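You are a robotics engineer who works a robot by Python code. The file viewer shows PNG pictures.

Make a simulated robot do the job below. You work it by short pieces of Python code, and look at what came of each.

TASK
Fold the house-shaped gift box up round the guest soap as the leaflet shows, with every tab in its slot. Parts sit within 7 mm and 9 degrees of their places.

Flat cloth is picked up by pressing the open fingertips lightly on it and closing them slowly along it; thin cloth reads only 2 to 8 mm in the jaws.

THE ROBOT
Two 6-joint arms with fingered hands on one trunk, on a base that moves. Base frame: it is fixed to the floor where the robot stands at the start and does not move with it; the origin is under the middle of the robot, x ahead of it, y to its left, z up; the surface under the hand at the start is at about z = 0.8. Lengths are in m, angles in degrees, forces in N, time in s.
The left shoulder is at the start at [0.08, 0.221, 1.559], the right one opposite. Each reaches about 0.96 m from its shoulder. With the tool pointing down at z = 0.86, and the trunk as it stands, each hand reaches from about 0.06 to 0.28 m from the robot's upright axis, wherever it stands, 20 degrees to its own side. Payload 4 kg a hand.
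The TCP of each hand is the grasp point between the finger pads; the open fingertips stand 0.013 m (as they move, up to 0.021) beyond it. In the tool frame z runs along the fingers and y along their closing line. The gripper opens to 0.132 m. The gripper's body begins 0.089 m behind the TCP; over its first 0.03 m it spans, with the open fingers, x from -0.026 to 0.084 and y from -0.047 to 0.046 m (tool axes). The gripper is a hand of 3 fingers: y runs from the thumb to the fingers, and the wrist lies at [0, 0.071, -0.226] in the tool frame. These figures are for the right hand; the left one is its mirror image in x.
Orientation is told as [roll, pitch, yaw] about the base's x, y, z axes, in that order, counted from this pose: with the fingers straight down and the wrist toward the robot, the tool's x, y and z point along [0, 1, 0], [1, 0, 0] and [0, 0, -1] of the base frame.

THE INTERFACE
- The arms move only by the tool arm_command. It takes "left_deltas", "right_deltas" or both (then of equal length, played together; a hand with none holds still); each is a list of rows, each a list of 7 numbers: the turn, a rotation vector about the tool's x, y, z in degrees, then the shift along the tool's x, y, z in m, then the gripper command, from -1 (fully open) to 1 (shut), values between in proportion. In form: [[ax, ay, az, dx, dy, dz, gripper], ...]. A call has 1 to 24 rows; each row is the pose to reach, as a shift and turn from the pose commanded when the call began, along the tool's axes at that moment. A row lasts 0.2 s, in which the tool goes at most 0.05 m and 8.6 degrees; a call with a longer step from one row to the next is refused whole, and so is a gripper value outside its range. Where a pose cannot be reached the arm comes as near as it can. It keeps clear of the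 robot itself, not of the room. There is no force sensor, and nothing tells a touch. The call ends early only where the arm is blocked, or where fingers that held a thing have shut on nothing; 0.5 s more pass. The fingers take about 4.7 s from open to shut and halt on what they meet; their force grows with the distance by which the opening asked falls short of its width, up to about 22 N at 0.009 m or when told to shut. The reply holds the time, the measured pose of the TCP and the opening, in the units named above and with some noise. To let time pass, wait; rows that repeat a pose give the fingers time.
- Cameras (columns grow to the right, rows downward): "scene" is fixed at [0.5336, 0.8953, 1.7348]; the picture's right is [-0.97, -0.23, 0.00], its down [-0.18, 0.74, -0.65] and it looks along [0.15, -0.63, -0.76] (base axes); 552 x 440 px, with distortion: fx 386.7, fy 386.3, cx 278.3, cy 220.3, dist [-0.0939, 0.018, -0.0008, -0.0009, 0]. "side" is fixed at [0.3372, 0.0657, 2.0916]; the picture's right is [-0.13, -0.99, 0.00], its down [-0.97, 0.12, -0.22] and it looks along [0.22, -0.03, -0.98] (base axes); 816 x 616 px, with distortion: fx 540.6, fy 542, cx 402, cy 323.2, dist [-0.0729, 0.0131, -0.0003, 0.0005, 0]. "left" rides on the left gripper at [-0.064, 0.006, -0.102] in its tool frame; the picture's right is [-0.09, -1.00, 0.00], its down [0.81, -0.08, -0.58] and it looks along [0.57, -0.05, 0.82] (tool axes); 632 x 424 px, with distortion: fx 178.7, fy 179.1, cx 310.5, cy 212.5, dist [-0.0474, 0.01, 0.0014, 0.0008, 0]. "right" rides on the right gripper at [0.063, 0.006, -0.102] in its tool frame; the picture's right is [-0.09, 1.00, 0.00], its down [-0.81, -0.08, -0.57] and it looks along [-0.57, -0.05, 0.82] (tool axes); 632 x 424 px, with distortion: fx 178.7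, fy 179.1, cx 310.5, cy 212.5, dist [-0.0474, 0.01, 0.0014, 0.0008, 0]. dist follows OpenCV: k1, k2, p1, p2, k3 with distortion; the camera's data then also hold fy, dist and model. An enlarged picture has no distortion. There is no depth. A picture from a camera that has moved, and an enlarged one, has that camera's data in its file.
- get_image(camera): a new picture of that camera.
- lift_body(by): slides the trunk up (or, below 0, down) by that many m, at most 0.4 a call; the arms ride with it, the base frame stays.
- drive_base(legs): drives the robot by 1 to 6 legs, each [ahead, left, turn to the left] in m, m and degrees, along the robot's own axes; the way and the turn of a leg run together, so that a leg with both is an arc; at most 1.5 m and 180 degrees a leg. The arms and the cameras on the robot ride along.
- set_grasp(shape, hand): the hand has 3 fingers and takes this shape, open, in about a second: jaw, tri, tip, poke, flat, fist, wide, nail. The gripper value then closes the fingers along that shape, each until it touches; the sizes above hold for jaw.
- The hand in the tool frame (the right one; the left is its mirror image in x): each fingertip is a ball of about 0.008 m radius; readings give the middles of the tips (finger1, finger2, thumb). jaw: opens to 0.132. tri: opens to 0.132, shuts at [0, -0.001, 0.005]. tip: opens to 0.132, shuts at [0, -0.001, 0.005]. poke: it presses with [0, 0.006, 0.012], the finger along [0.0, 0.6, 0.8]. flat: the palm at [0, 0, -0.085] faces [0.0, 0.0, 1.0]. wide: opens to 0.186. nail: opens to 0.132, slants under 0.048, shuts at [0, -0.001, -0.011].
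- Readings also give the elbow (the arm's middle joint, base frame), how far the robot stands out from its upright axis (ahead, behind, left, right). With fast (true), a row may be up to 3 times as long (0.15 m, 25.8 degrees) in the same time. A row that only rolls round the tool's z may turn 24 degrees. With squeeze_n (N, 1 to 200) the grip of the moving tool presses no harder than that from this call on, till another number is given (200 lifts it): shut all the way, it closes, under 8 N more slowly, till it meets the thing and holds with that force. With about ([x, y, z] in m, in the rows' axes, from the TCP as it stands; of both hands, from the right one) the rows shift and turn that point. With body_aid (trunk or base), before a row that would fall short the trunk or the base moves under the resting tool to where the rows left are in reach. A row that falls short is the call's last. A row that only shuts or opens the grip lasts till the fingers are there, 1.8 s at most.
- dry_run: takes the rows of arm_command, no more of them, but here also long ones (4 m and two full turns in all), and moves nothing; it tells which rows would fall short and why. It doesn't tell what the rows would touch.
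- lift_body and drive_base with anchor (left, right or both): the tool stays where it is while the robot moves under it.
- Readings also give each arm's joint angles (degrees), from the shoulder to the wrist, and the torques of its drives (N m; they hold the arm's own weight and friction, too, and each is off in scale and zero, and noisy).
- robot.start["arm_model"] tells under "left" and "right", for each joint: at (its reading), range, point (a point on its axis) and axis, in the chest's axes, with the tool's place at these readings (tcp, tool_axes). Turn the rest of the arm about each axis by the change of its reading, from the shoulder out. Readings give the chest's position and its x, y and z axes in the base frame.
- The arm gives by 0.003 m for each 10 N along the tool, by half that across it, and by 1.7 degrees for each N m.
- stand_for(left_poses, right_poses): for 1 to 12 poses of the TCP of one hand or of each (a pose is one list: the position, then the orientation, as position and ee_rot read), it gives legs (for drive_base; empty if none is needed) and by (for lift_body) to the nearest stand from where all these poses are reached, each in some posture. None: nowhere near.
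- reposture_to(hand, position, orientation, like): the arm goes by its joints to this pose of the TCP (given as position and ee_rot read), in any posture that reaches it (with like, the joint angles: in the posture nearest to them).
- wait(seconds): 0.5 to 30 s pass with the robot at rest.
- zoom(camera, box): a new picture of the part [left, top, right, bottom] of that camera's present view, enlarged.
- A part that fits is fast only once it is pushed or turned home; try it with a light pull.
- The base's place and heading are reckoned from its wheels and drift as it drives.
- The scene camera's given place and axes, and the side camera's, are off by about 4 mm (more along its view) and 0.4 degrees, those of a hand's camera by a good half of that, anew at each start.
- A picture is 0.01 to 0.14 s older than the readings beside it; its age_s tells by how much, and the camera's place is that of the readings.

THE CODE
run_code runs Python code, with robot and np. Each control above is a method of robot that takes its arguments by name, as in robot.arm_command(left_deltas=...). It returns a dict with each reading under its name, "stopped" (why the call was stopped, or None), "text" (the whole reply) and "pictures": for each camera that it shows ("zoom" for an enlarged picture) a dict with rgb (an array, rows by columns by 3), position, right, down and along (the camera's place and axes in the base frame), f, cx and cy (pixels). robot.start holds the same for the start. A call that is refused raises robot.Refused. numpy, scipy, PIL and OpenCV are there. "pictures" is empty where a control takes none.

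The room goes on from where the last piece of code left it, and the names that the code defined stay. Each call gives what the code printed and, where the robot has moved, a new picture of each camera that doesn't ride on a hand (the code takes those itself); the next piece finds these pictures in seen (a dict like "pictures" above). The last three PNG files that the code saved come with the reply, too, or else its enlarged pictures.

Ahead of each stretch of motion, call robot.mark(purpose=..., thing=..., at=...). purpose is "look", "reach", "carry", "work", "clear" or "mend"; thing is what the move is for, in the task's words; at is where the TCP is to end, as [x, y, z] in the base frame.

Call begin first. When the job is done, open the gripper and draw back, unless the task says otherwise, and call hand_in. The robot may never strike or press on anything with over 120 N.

Request:
begin()

```text
The code runs in /workdir/runs/start0.
time_s: 0.0
left_position: [0.5126, 0.5588, 0.941]
left_ee_rot: [0.0, 0.1, 0.1]
left_gripper_width: 0.132
left_shape: jaw
left_fingertips: [[-0.0125, 0.0745, 0.0053], [0.0115, 0.0739, 0.0048], [0.0007, -0.0745, 0.0029]]
left_joint angles: [34.1, 46.9, 0.0, 21.5, -21.6, -102.2, -32.2]
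left_joint torques: [-2.84, 19.42, -2.02, 5.54, -0.38, -0.33, 0.19]
left_elbow: [0.3259, 0.3876, 1.331]
right_position: [0.4489, -0.6261, 0.9423]
right_ee_rot: [0.0, 0.1, 0.0]
right_gripper_width: 0.1321
right_shape: jaw
right_fingertips: [[0.0117, 0.0742, 0.0053], [-0.0127, 0.0735, 0.0045], [0.0, -0.0745, 0.0041]]
right_joint angles: [42.9, 42.2, 0.0, 30.7, -26.6, -102.9, -41.9]
right_joint torques: [0.85, 15.33, -1.86, 8.44, -0.29, -0.26, 0.0]
right_elbow: [0.2816, -0.4115, 1.3036]
trunk travel left (down, up): [-0.811, 0.029]
robot x, y, heading: [-0.0016, 0.0002, 0.2]
stands out: [0.649, 0.29, 0.613, 0.681]
chest position: [0.0045, -0.0004, 1.5587]
chest axes: [[1.0, 0.0, -0.003], [0.0, 1.0, 0.0002], [0.003, -0.0002, 1.0]]
at 0 s; pictures: scene, side
```

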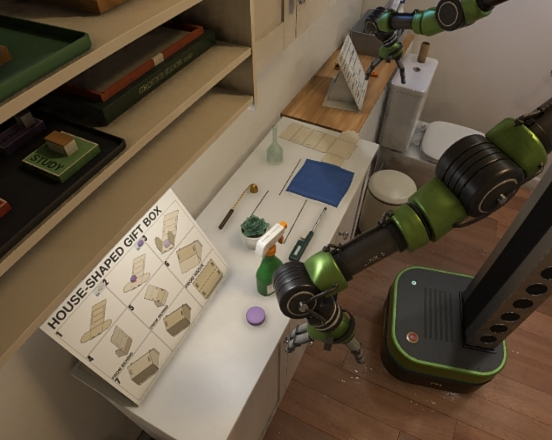

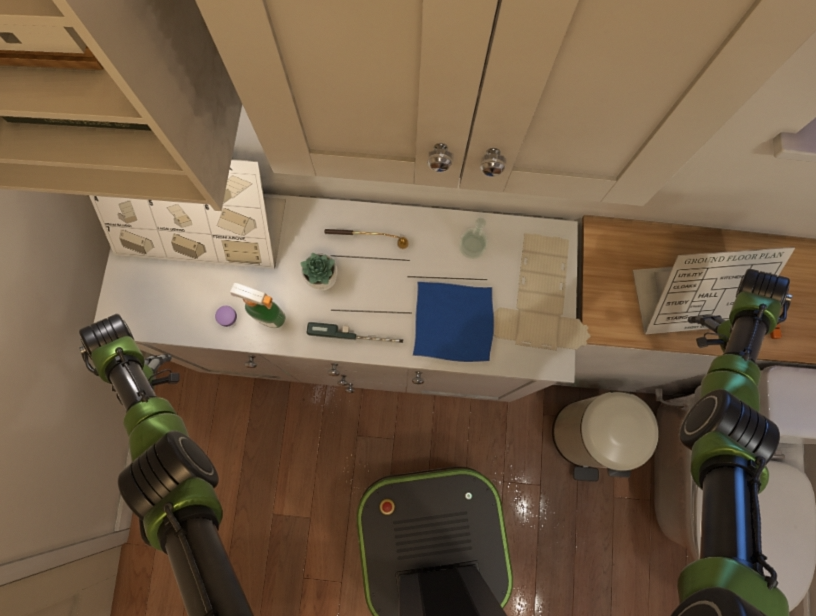

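```python
from PIL import Image
def sv(p,n):
    Image.fromarray(np.asarray(p['rgb']).astype(np.uint8)).save(n)
r=robot.zoom(camera='scene',box=[30,180,240,415]); z1=r['pictures']['zoom']; sv(z1,'a.png'); print(z1['rgb'].shape, r['text'])
r=robot.zoom(camera='side',box=[470,215,620,365]); z2=r['pictures']['zoom']; sv(z2,'b.png')
r=robot.zoom(camera='side',box=[80,150,290,280]); sv(r['pictures']['zoom'],'c.png')
print(robot.start.keys()); print(robot.start['arm_model'])
```

```text
(443, 552, 3) 1.78 times; it has an f, cx and cy of its own
dict_keys(['stopped', 'text', 'time_s', 'left_position', 'left_ee_rot', 'left_gripper_width', 'left_shape', 'left_fingertips', 'left_joint angles', 'left_joint torques', 'left_elbow', 'right_position', 'right_ee_rot', 'right_gripper_width', 'right_shape', 'right_fingertips', 'right_joint angles', 'right_joint torques', 'right_elbow', 'trunk travel left (down, up)', 'robot x, y, heading', 'stands out', 'chest position', 'chest axes', 'pictures', 'arm_model'])
{'left': {'at': [34.13, 46.87, 0.0, 21.49, -21.59, -102.17, -32.24], 'range': [[-107.0, 107.0], [-66.0, 124.0], [0.0, 0.0], [2.0, 147.0], [-164.0, 164.0], [-115.0, 115.0], [-172.0, 172.0]], 'point': [[0.075, 0.2211, 0.1039], [0.0753, 0.2211, 0.0003], [0.1435, 0.2671, -0.0764], [0.324, 0.3892, -0.2276], [0.3969, 0.4384, -0.303], [0.5761, 0.5596, -0.3882], [0.5314, 0.5596, -0.4421]], 'axis': [[-0.003, 0.0002, 1.0], [0.561, -0.8278, 0.0018], [0.0, 0.0, 0.0], [0.561, -0.8278, 0.0018], [-0.7706, -0.5215, 0.3664], [0.4104, -0.8459, -0.3407], [0.6391, 0.0003, 0.7691]], 'slides': [False, False, False, False, False, False, False], 'tcp': [0.5065, 0.5596, -0.6142], 'tool_axes': [[-0.0001, 1.0, -0.0003], [1.0, 0.0001, 0.0048], [0.0048, -0.0003, -1.0]]}, 'right': {'at': [42.91, 42.17, 0.0, 30.69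, -26.59, -102.88, -41.87], 'range': [[-107.0, 107.0], [-66.0, 124.0], [0.0, 0.0], [2.0, 147.0], [-164.0, 164.0], [-115.0, 115.0], [-172.0, 172.0]], 'point': [[0.075, -0.2206, 0.104], [0.0753, -0.2206, 0.0004], [0.1309, -0.272, -0.0828], [0.2811, -0.4111, -0.2514], [0.3497, -0.4747, -0.3197], [0.5127, -0.6261, -0.3877], [0.468, -0.626, -0.4416]], 'axis': [[0.003, -0.0002, -1.0], [-0.6808, -0.7325, -0.0019], [0.0, 0.0, 0.0], [-0.6808, -0.7325, -0.0019], [0.7008, -0.6506, -0.2925], [-0.5135, -0.7447, 0.4263], [-0.639, 0.0002, -0.7692]], 'slides': [False, False, False, False, False, False, False], 'tcp': [0.4431, -0.626, -0.6137], 'tool_axes': [[0.0001, 1.0, 0.0002], [1.0, -0.0001, 0.005], [0.005, 0.0002, -1.0]]}}
at 0 s; pictures: a.png, b.png, c.png
```

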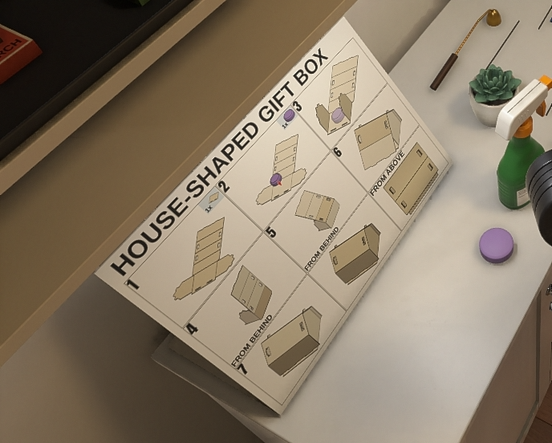

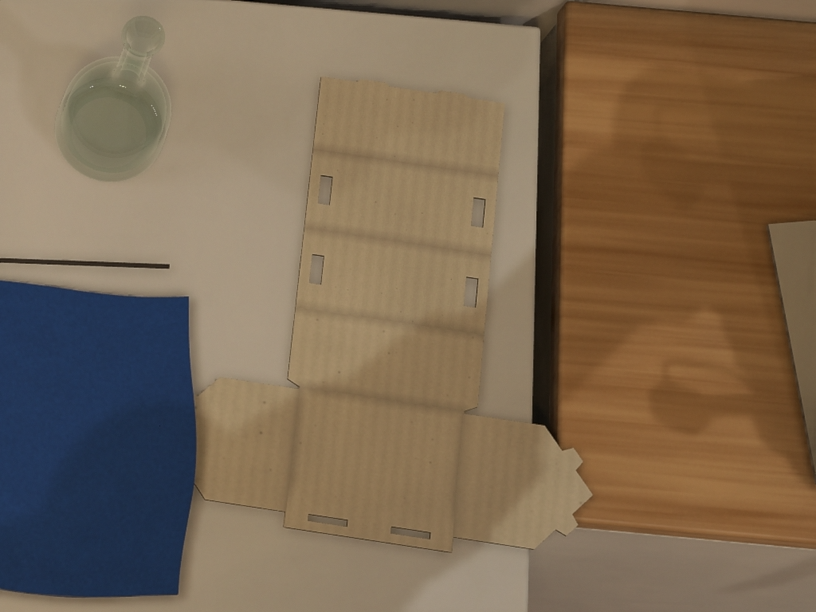

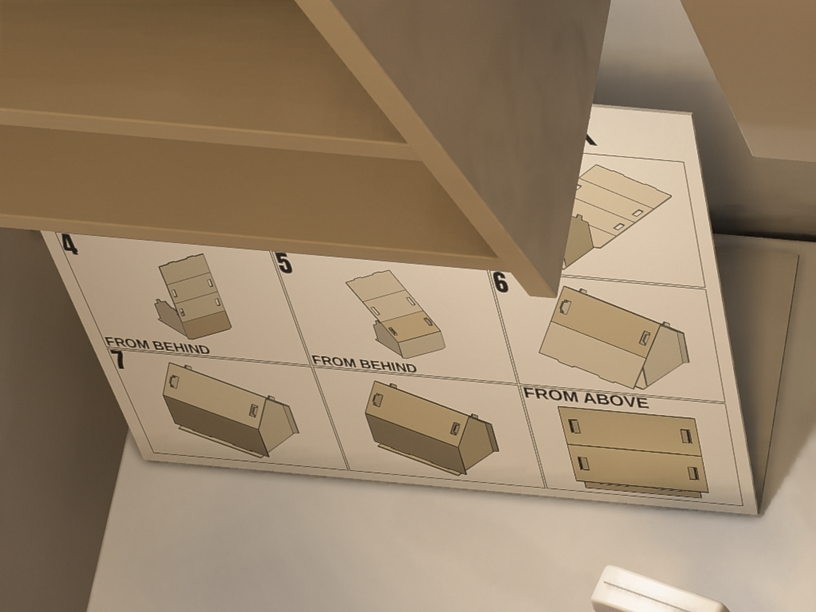

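```python
def Z(cam,box,n=None):
    p=robot.zoom(camera=cam,box=box)['pictures']['zoom']
    if n: sv(p,n)
    return p
ims=[]
for b in [[65,275,135,350],[110,245,170,305],[140,200,200,265],[90,305,160,375],[125,265,185,325],[160,230,220,290],[105,330,180,405],[145,285,210,350],[175,250,235,310]]:
    p=Z('scene',b); ims.append(np.asarray(p['rgb']).astype(np.uint8)); print(ims[-1].shape)
h=min(i.shape[0] for i in ims); 
for k,n in enumerate('abc'):
    Image.fromarray(np.hstack([i[:h] for i in ims[3*k:3*k+3]])).save(n+'.png')
```

```text
(443, 552, 3)
(443, 552, 3)
(443, 552, 3)
(443, 552, 3)
(443, 552, 3)
(443, 552, 3)
(443, 552, 3)
(443, 552, 3)
(443, 552, 3)
at 0 s; pictures: a.png, b.png, c.png
```

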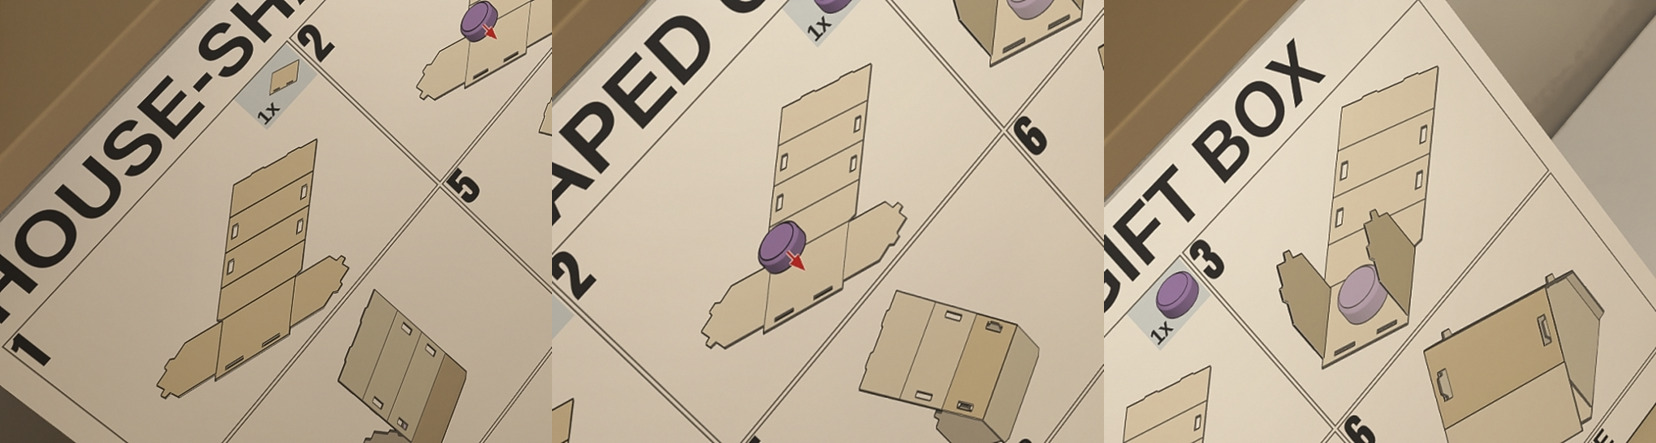

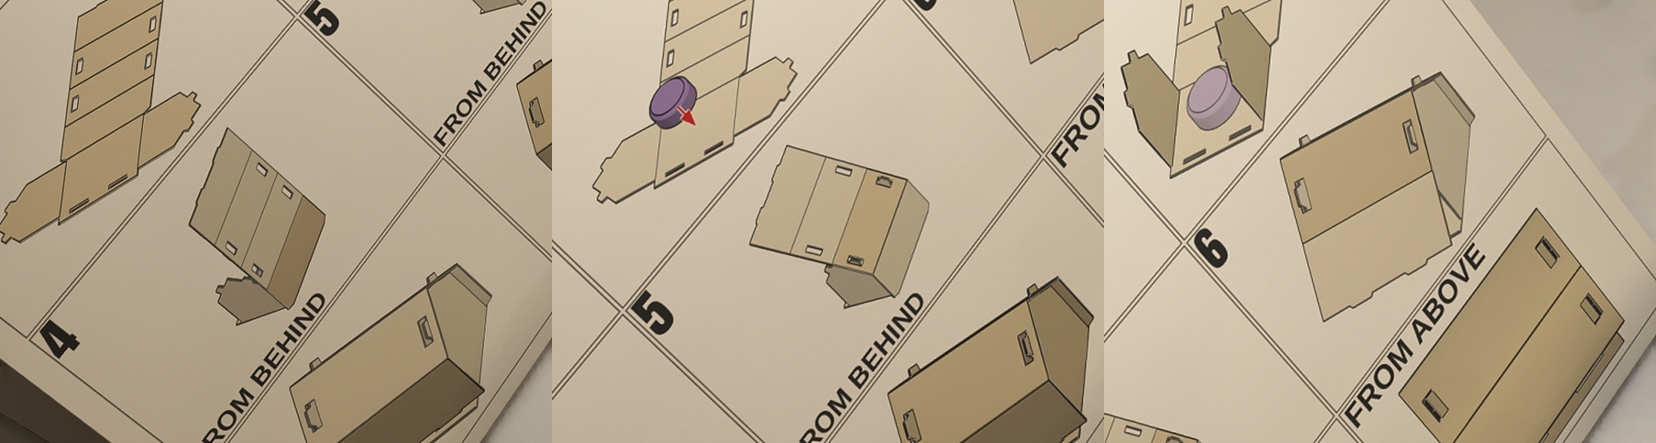

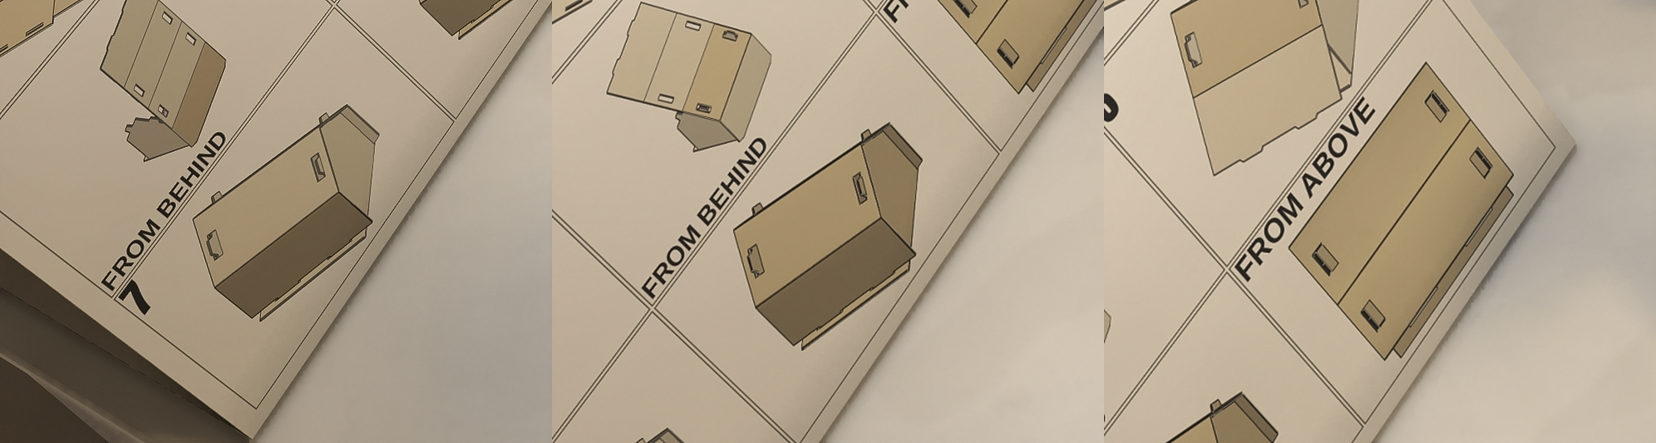

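```python
za=Z('side',[480,290,600,365],'a.png')
zb=Z('scene',[275,110,370,180],'b.png')
zc=Z('side',[500,225,590,320],'c.png')
for z in (za,zb,zc): print({k:v for k,v in z.items() if k!='rgb'})
```

```text
{'position': array([0.3372, 0.0657, 2.0916]), 'right': array([-0.1254, -0.9921,  0.    ]), 'down': array([-0.968 ,  0.1223, -0.2193]), 'along': array([ 0.2176, -0.0275, -0.9757]), 'f': 3620.0, 'cx': -522.9, 'cy': 277.0, 'age_s': 0.09}
{'position': array([0.5336, 0.8953, 1.7348]), 'right': array([-0.9721, -0.2344,  0.    ]), 'down': array([-0.1777,  0.7369, -0.6522]), 'along': array([ 0.1529, -0.634 , -0.758 ]), 'f': 2215.9, 'cx': 19.1, 'cy': 657.2, 'age_s': 0.097}
{'position': array([0.3372, 0.0657, 2.0916]), 'right': array([-0.1254, -0.9921,  0.    ]), 'down': array([-0.968 ,  0.1223, -0.2193]), 'along': array([ 0.2176, -0.0275, -0.9757]), 'f': 3454.4, 'cx': -512.7, 'cy': 632.6, 'age_s': 0.09}
at 0 s; pictures: a.png, b.png, c.png
```

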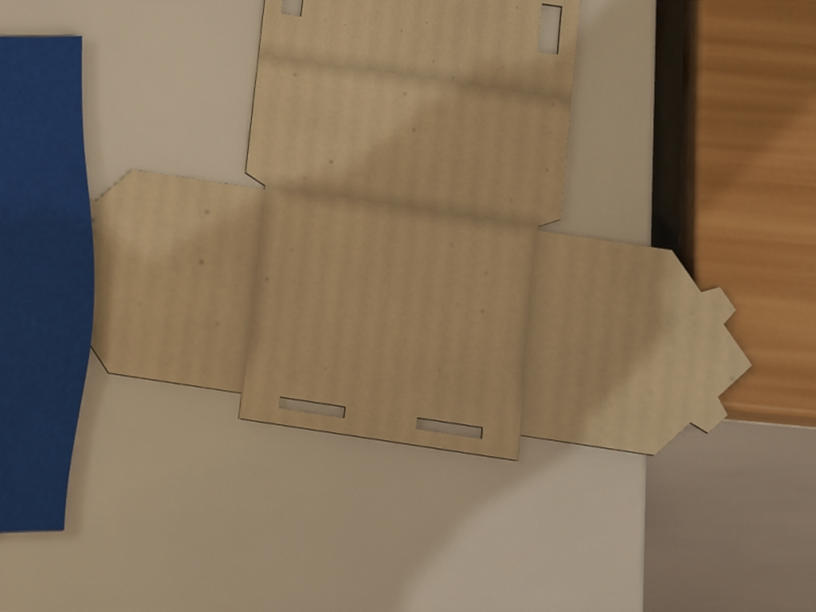

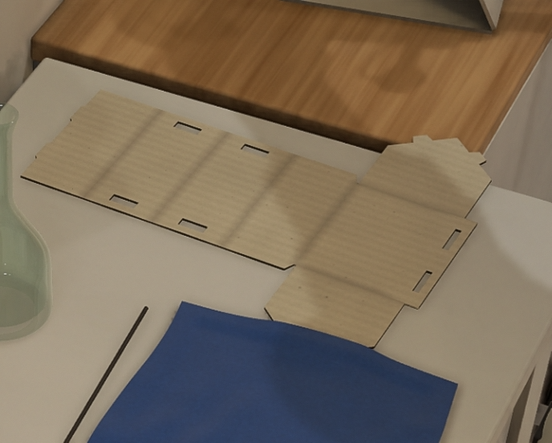

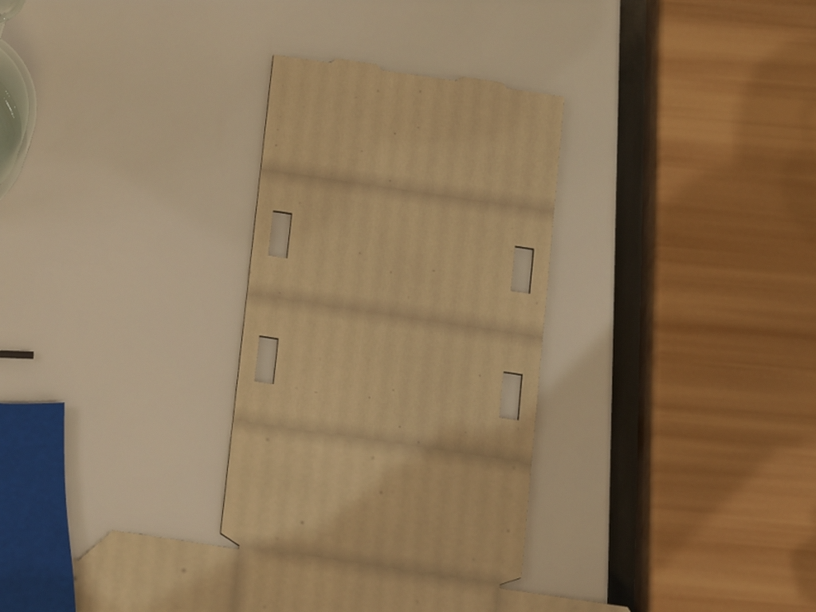

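```python
ims=[]
for b in [[105,195,150,228],[158,198,203,231],[212,200,262,237],[112,224,160,260],[165,228,212,263],[218,233,265,268]]:
    p=Z('side',b); ims.append(np.asarray(p['rgb']).astype(np.uint8))
Image.fromarray(np.vstack([np.hstack(ims[:3]),np.hstack(ims[3:])])).save('a.png')
pl=robot.get_image(camera='left')['pictures']['left']; pr=robot.get_image(camera='right')['pictures']['right']
sv(pl,'b.png'); sv(pr,'c.png')
```

```text
at 0 s; pictures: b.png, c.png
```

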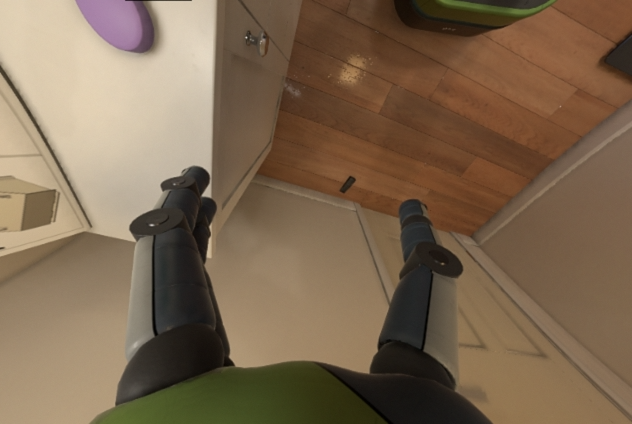

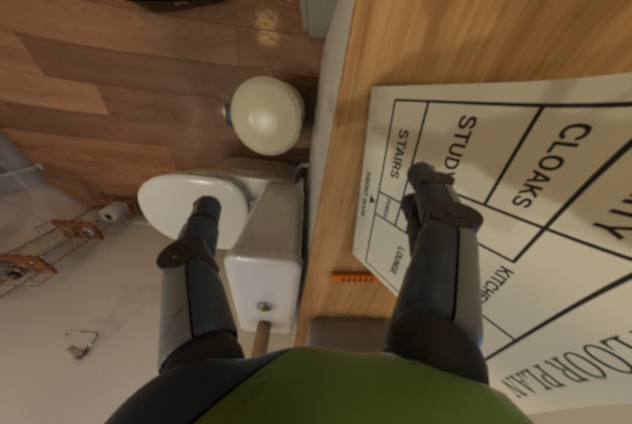

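View /workdir/runs/start0/a.png

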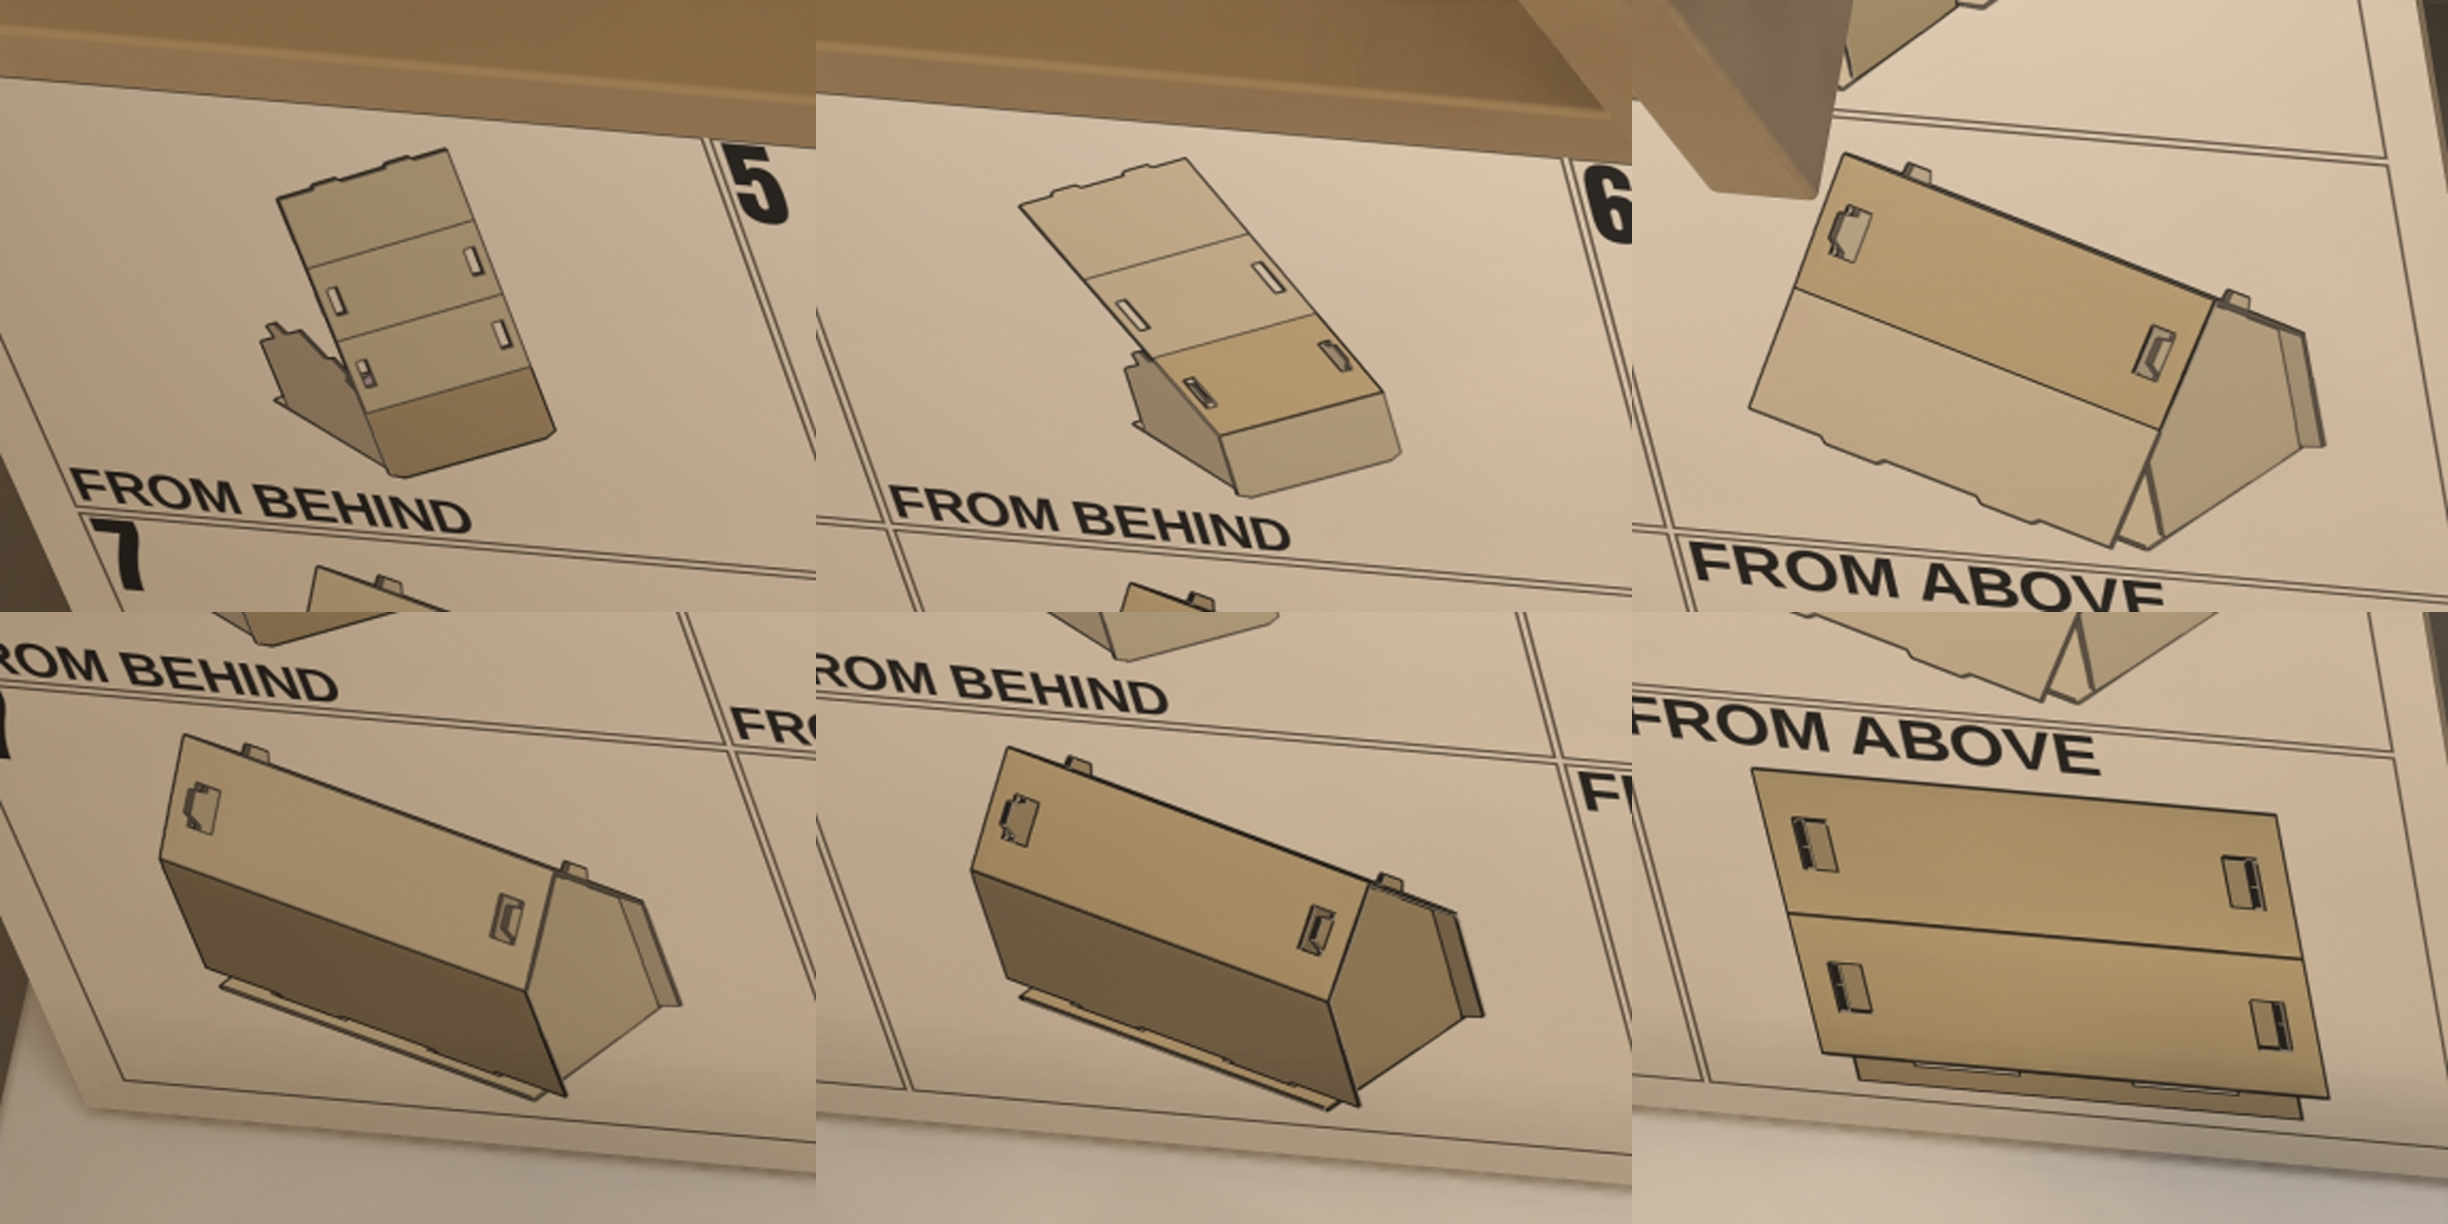

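```python
import cv2
np.set_printoptions(precision=4,suppress=True,linewidth=150)
def ray(p,u,v):
    f=p['f']; fy=p.get('fy',f)
    if p.get('dist') is not None:
        K=np.array([[f,0,p['cx']],[0,fy,p['cy']],[0,0,1.]])
        x,y=cv2.undistortPointsIter(np.array([[[u,v]]],float),K,np.array(p['dist'],float),None,None,(3,100,1e-9))[0,0]
    else: x,y=(u-p['cx'])/f,(v-p['cy'])/fy
    d=np.array(p['along'])+x*np.array(p['right'])+y*np.array(p['down'])
    return np.array(p['position'],float),d/np.linalg.norm(d)
def onz(p,u,v,z):
    o,d=ray(p,u,v); return o+d*(z-o[2])/d[2]
def tri(*obs):
    A=np.zeros((3,3));b=np.zeros(3);rs=[ray(*o) for o in obs]
    for o,d in rs:
        M=np.eye(3)-np.outer(d,d);A+=M;b+=M@o
    X=np.linalg.solve(A,b)
    return X,[round(float(np.linalg.norm(np.cross(X-o,d))),4) for o,d in rs]
def proj(p,X):
    X=np.atleast_2d(X)-np.array(p['position'])
    c=np.stack([X@np.array(p['right']),X@np.array(p['down']),X@np.array(p['along'])],1)
    f=p['f']; fy=p.get('fy',f)
    K=np.array([[f,0,p['cx']],[0,fy,p['cy']],[0,0,1.]])
    D=np.array(p['dist'],float) if p.get('dist') is not None else np.zeros(5)
    return cv2.projectPoints(c,np.zeros(3),np.zeros(3),K,D)[0][:,0]
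pairs={'floor FL':((za,239,419),(zb,418,308)),'floor FR':((za,518,460),(zb,476,224)),'back wall L':((za,246,173),(zb,285,268)),
'floor BL':((za,265,186),(zb,296,264)),'gL shoulder front':((za,108,373),(zb,375,347)),'gL shoulder back':((za,133,169),(zb,264,309)),
'gR apex':((za,752,365),(zb,458,139)),'gR sh front':((za,654,455),(zb,491,181)),'gR sh back':((za,672,250),(zb,388,146)),
'end L':((zc,273,55),(zb,21,177)),'end R':((zc,565,96),(zb,99,91))}
for k,v in pairs.items(): print(k,*tri(*v))
print('table corner',*tri((z2,540,28),(zb,46,58)))
zs1=Z('side',[195,270,295,345],'a.png'); zs2=Z('scene',[215,215,320,340],'b.png')
zs3=Z('side',[400,180,680,400],'c.png')
```

```text
floor FL [ 0.5405 -0.2393  0.796 ] [0.0016, 0.0016]
floor FR [ 0.5131 -0.3379  0.7935] [0.0014, 0.0014]
back wall L [ 0.6306 -0.2573  0.7975] [0.0013, 0.0013]
floor BL [ 0.6245 -0.2633  0.7973] [0.001, 0.001]
gL shoulder front [ 0.5629 -0.1947  0.7965] [0.0012, 0.0012]
gL shoulder back [ 0.6378 -0.2167  0.7947] [0.0011, 0.0011]
gR apex [ 0.536  -0.4289  0.7944] [0.0006, 0.0006]
gR sh front [ 0.5083 -0.3871  0.7938] [0.0011, 0.0011]
gR sh back [ 0.5823 -0.4082  0.7951] [0.0009, 0.0009]
end L [ 0.8223 -0.3118  0.7967] [0.0011, 0.0011]
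end R [ 0.7917 -0.425   0.7944] [0.0014, 0.0014]
table corner [ 0.8386 -0.4571  0.7936] [0.0011, 0.0011]
at 0 s; pictures: a.png, b.png, c.png
```

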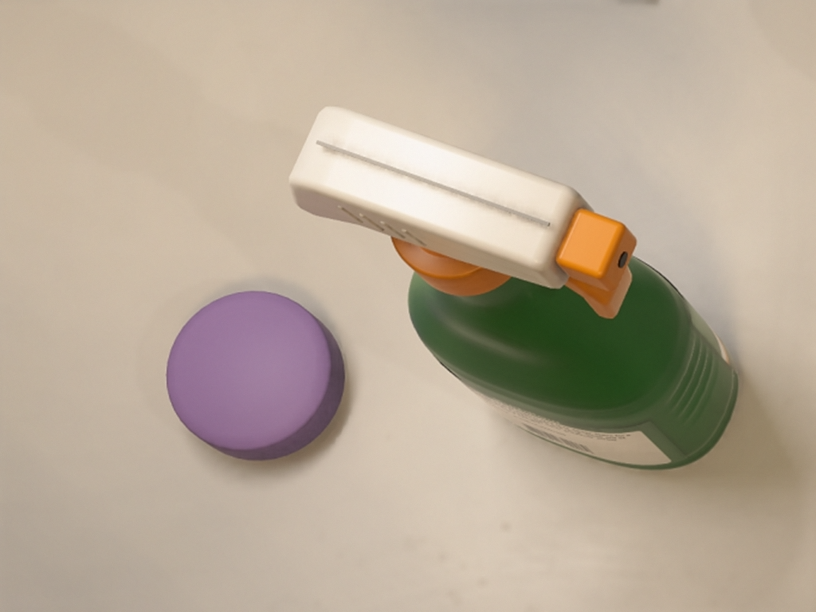

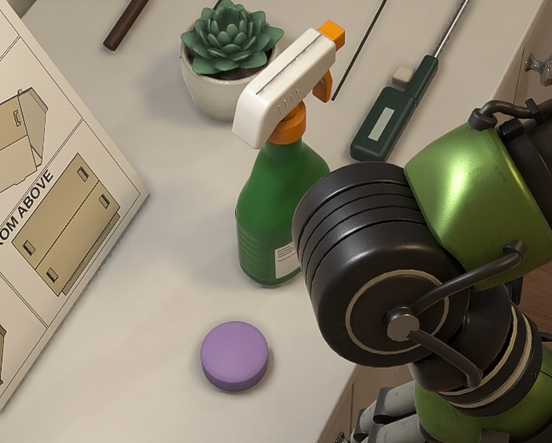

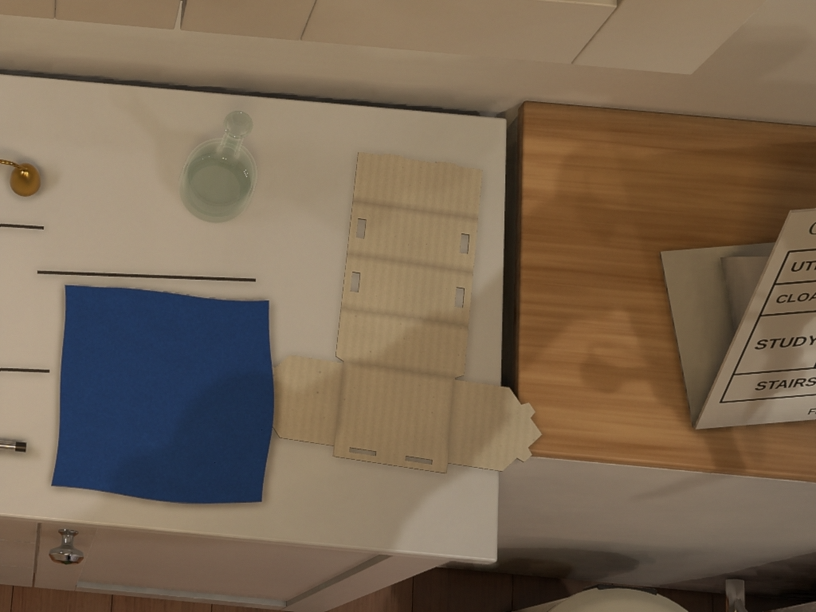

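```python
ZT=0.796
FL=onz(za,239,419,ZT);FR=onz(za,518,460,ZT);BL=onz(za,265,186,ZT);BR=onz(za,539,226,ZT);EL=onz(zc,273,55,ZT);ER=onz(zc,565,96,ZT)
print(FL,FR,BL,BR,EL,ER)
u=(EL+ER-FL-FR);u/=np.linalg.norm(u); print('yaw',np.degrees(np.arctan2(u[1],u[0])))
v=np.array([-u[1],u[0],0]); O=(BL+BR)/2; print('O',O)
from PIL import ImageDraw
def rect(p,O,u,v,ur,vr,s=3000,grid=0.01):
    us=np.arange(ur[1],ur[0],-1/s); vs=np.arange(vr[1],vr[0],-1/s)
    P=O+us[:,None,None]*u+vs[None,:,None]*v
    m=proj(p,P.reshape(-1,3)).reshape(len(us),len(vs),2).astype(np.float32)
    im=Image.fromarray(cv2.remap(np.asarray(p['rgb']).astype(np.uint8),m[...,0],m[...,1],cv2.INTER_CUBIC))
    d=ImageDraw.Draw(im)
    for a in np.arange(np.ceil(ur[0]/grid),ur[1]/grid):
        y=(ur[1]-a*grid)*s; d.line([(0,y),(8,y)],fill='red'); d.text((10,y-5),'%d'%round(a*grid*1000),fill='red')
    for a in np.arange(np.ceil(vr[0]/grid),vr[1]/grid):
        x=(vr[1]-a*grid)*s; d.line([(x,0),(x,8)],fill='red'); d.text((x-8,10),'%d'%round(a*grid*1000),fill='red')
    return im
rect(z2,O,u,v,(-0.12,0.24),(-0.17,0.17)).save('a.png')
def loc(P): return np.round([(P-O)@u*1000,(P-O)@v*1000],1)
for n,(z,a,b) in dict(FL=(za,239,419),FR=(za,518,460),BL=(za,265,186),BR=(za,539,226),bwL=(za,246,173),bwR=(za,561,220),sl1=(za,281,397),sl2=(za,345,406),sl3=(za,343,418),sl4=(za,279,409),
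  gRf=(za,654,455),gRb=(za,672,250),apex=(za,752,365),t1=(za,701,292),t2=(za,721,287),t3=(za,736,309),t4=(za,724,325),t5=(za,718,396),t6=(za,727,416),t7=(za,708,433),t8=(za,691,424),gRroot=(za,521,435),
  EL=(zc,273,55),ER=(zc,565,96),s1=(zc,273,211),s2=(zc,292,213),s3=(zc,287,258),s4=(zc,259,336),s5=(zc,278,338),s6=(zc,273,383),s7=(zc,515,246),s8=(zc,533,249),s9=(zc,530,293),s10=(zc,503,372),s11=(zc,522,374),s12=(zc,518,420),c3=(zc,400,191),c2=(zc,400,315),c1=(zc,400,444),tab1=(zc,328,62),tab2=(zc,335,58),tab3=(zc,375,64),tab4=(zc,382,70)).items():
    print(n,loc(onz(z,a,b,ZT)))
zd=Z('scene',[255,70,400,200],'b.png')
for n,(a,b) in dict(cBR=(505,118),cFR=(497,563),cF=(0,517),cB=(0,75),cl1=(66,285),cl2=(269,301),cl3=(262,501),cl4=(52,485),flask=(218,185),rod1=(38,272),rod2=(255,280)).items(): print(n,onz(zs3,a,b,0.794))
print('soap',*tri((zs1,249,371),(zs2,234,351)))
print('spray',*tri((zs1,317,143),(zs2,257,97)),*tri((zs1,549,225),(zs2,319,38)))
```

```text
[ 0.5389 -0.239   0.796 ] [ 0.5113 -0.3368  0.796 ] [ 0.6238 -0.2635  0.796 ] [ 0.5962 -0.3609  0.796 ] [ 0.8214 -0.3118  0.796 ] [ 0.7897 -0.4241  0.796 ]
yaw -15.929372178094246
O [ 0.61   -0.3122  0.796 ]
FL [-88.5  50.8]
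FR [-88.2 -50.8]
BL [-0.1 50.6]
BR [  0.1 -50.6]
bwL [ 3.8 58.1]
bwR [  3.6 -58.4]
sl1 [-78.1  36.6]
sl2 [-77.8  13.2]
sl3 [-82.4  13.5]
sl4 [-82.6  36.8]
gRf [-78.8 -99.4]
gRb [ -1.5 -99.7]
apex [ -40.2 -132. ]
t1 [ -15.7 -111.5]
t2 [ -12.7 -118.6]
t3 [ -20.2 -124.7]
t4 [ -26.8 -120.8]
t5 [ -53.6 -120.7]
t6 [ -60.5 -124.5]
t7 [ -67.8 -118.1]
t8 [ -65.4 -111.8]
gRroot [-78.8 -51. ]
EL [203.1  58.4]
ER [203.5 -58.3]
s1 [137.7  51.7]
s2 [138.   44.2]
s3 [119.1  44.2]
s4 [85.5 51.8]
s5 [85.8 44.4]
s6 [67.2 44.4]
s7 [137.7 -44.1]
s8 [137.6 -51.3]
s9 [119.2 -51.7]
s10 [ 85.3 -44. ]
s11 [ 85.6 -51.4]
s12 [ 66.7 -51.5]
c3 [153.7   2.8]
c2 [102.4  -2. ]
c1 [50. -7.]
tab1 [203.5  36.4]
tab2 [205.6  33.8]
tab3 [205.5  17.8]
tab4 [203.4  14.8]
cBR [ 0.8384 -0.4557  0.794 ]
cFR [ 0.4271 -0.3663  0.794 ]
cF [0.5224 0.0626 0.794 ]
cB [0.9414 0.0111 0.794 ]
cl1 [ 0.7275 -0.0237  0.794 ]
cl2 [ 0.6891 -0.2061  0.794 ]
cl3 [ 0.5074 -0.17    0.794 ]
cl4 [0.545  0.0131 0.794 ]
flask [ 0.8062 -0.1771  0.794 ]
rod1 [0.7431 0.0002 0.794 ]
rod2 [ 0.7105 -0.1965  0.794 ]
soap [0.6978 0.4565 0.8156] [0.0027, 0.0027]
spray [0.6973 0.3734 1.0198] [0.0011, 0.0011] [0.6683 0.3152 1.0208] [0.0018, 0.0018]
at 0 s; pictures: a.png, b.png
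```

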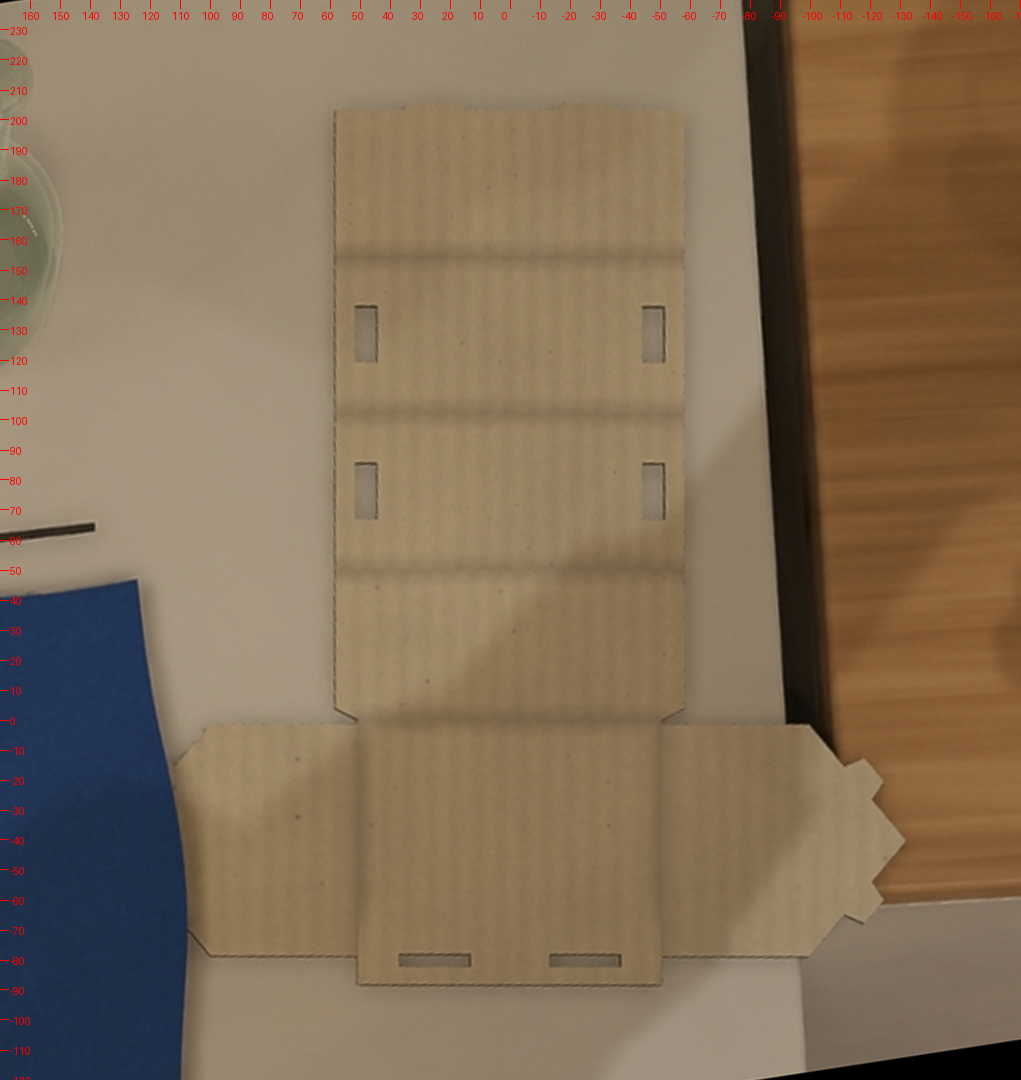

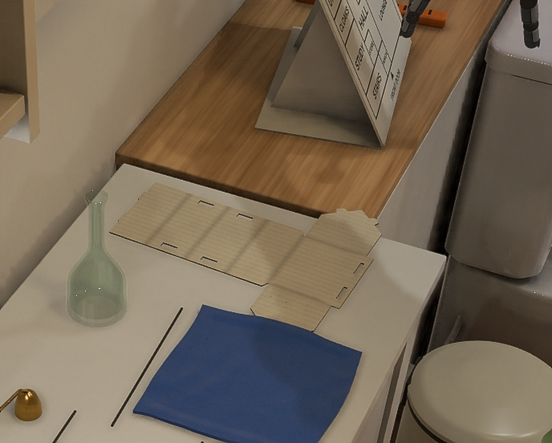

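```python
print('wood BL',*tri((zs3,523,102),(zd,116,152)))
print('white BR',*tri((zs3,505,118),(zd,124,164)))
print('white FR',*tri((zs3,497,562),(zd,446,255)))
print('sign FL',*tri((zs3,696,428),(zd,385,147)),*tri((zs3,661,252),(zd,255,127)))
print('flask top',*tri((zs3,238,124),(zd,96,196)))
print('cloth',*tri((zs3,269,301),(zd,203,305)),*tri((zs3,262,501),(zd,361,352)))
ze=Z('scene',[180,0,440,200],'a.png'); zf=Z('side',[380,80,816,400],'b.png'); zg=Z('scene',[305,120,365,175],'c.png')
```

```text
wood BL [ 0.8527 -0.475   0.7965] [0.0014, 0.0014]
white BR [ 0.8387 -0.4557  0.7943] [0.0004, 0.0004]
white FR [ 0.4299 -0.3672  0.7929] [0.0019, 0.0019]
sign FL [ 0.523  -0.5653  0.7978] [0.0003, 0.0003] [ 0.6903 -0.5709  0.7976] [0.001, 0.001]
flask top [ 0.8031 -0.1733  0.9474] [0.0013, 0.0013]
cloth [ 0.689  -0.2052  0.7992] [0.0013, 0.0013] [ 0.5085 -0.1695  0.7987] [0.0018, 0.0018]
at 0 s; pictures: a.png, b.png, c.png
```

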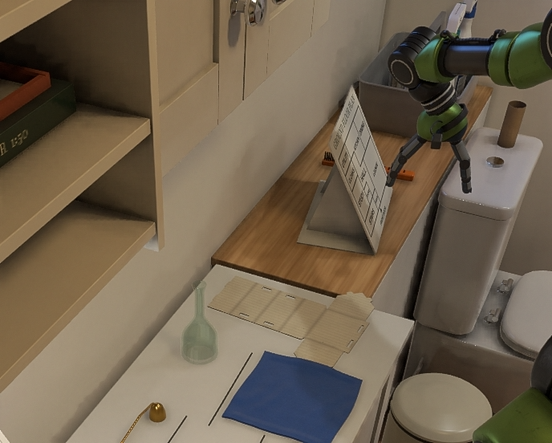

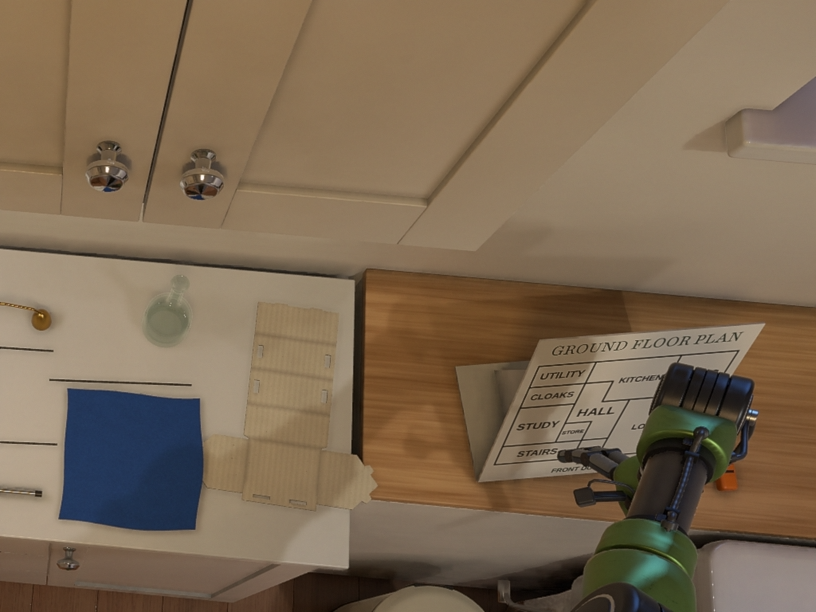

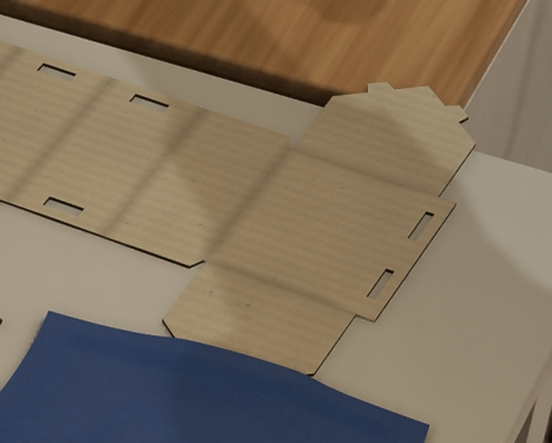

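```python
def cat(ps,n,cols=2):
    ims=[np.asarray(p['rgb'] if isinstance(p,dict) else p).astype(np.uint8) for p in ps]
    h=max(i.shape[0] for i in ims); w=max(i.shape[1] for i in ims)
    rows=(len(ims)+cols-1)//cols
    out=np.zeros((rows*h,cols*w,3),np.uint8)
    for k,i in enumerate(ims): out[k//cols*h:k//cols*h+i.shape[0],k%cols*w:k%cols*w+i.shape[1]]=i
    Image.fromarray(out).save(n)
cat([Z('left',[130,150,250,250]),Z('left',[370,185,480,285]),Z('scene',[275,315,335,365]),Z('scene',[325,325,380,375])],'d.png')
cat([Z('scene',[355,30,425,95]),Z('side',[675,290,765,360]),Z('side',[70,300,200,400]),Z('scene',[265,250,385,375])],'e.png')
print('cab corner',*tri((zf,477,250),(ze,328,22)))
print('cab door',*tri((zf,400,243),(ze,311,39)))
print('cab mid',*tri((zf,143,221),(ze,244,100)))
print('knob',*tri((zf,203,180),(ze,256,10)),*tri((zf,107,172),(ze,237,5)))
print('sign top',*tri((zf,540,339),(ze,328,138)),*tri((zf,765,323),(ze,352,85)))
```

```text
cab corner [ 0.6567 -0.3678  1.2967] [0.0013, 0.0013]
cab door [ 0.6718 -0.3013  1.2962] [0.0016, 0.0016]
cab mid [ 0.7206 -0.0758  1.3017] [0.0003, 0.0003]
knob [ 0.7132 -0.1139  1.3882] [0.0044, 0.0044] [ 0.7173 -0.034   1.4173] [0.0074, 0.0074]
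sign top [ 0.649  -0.5619  1.0304] [0.0021, 0.0021] [ 0.6367 -0.8393  1.0159] [0.0004, 0.0004]
at 0 s; pictures: d.png, e.png
```

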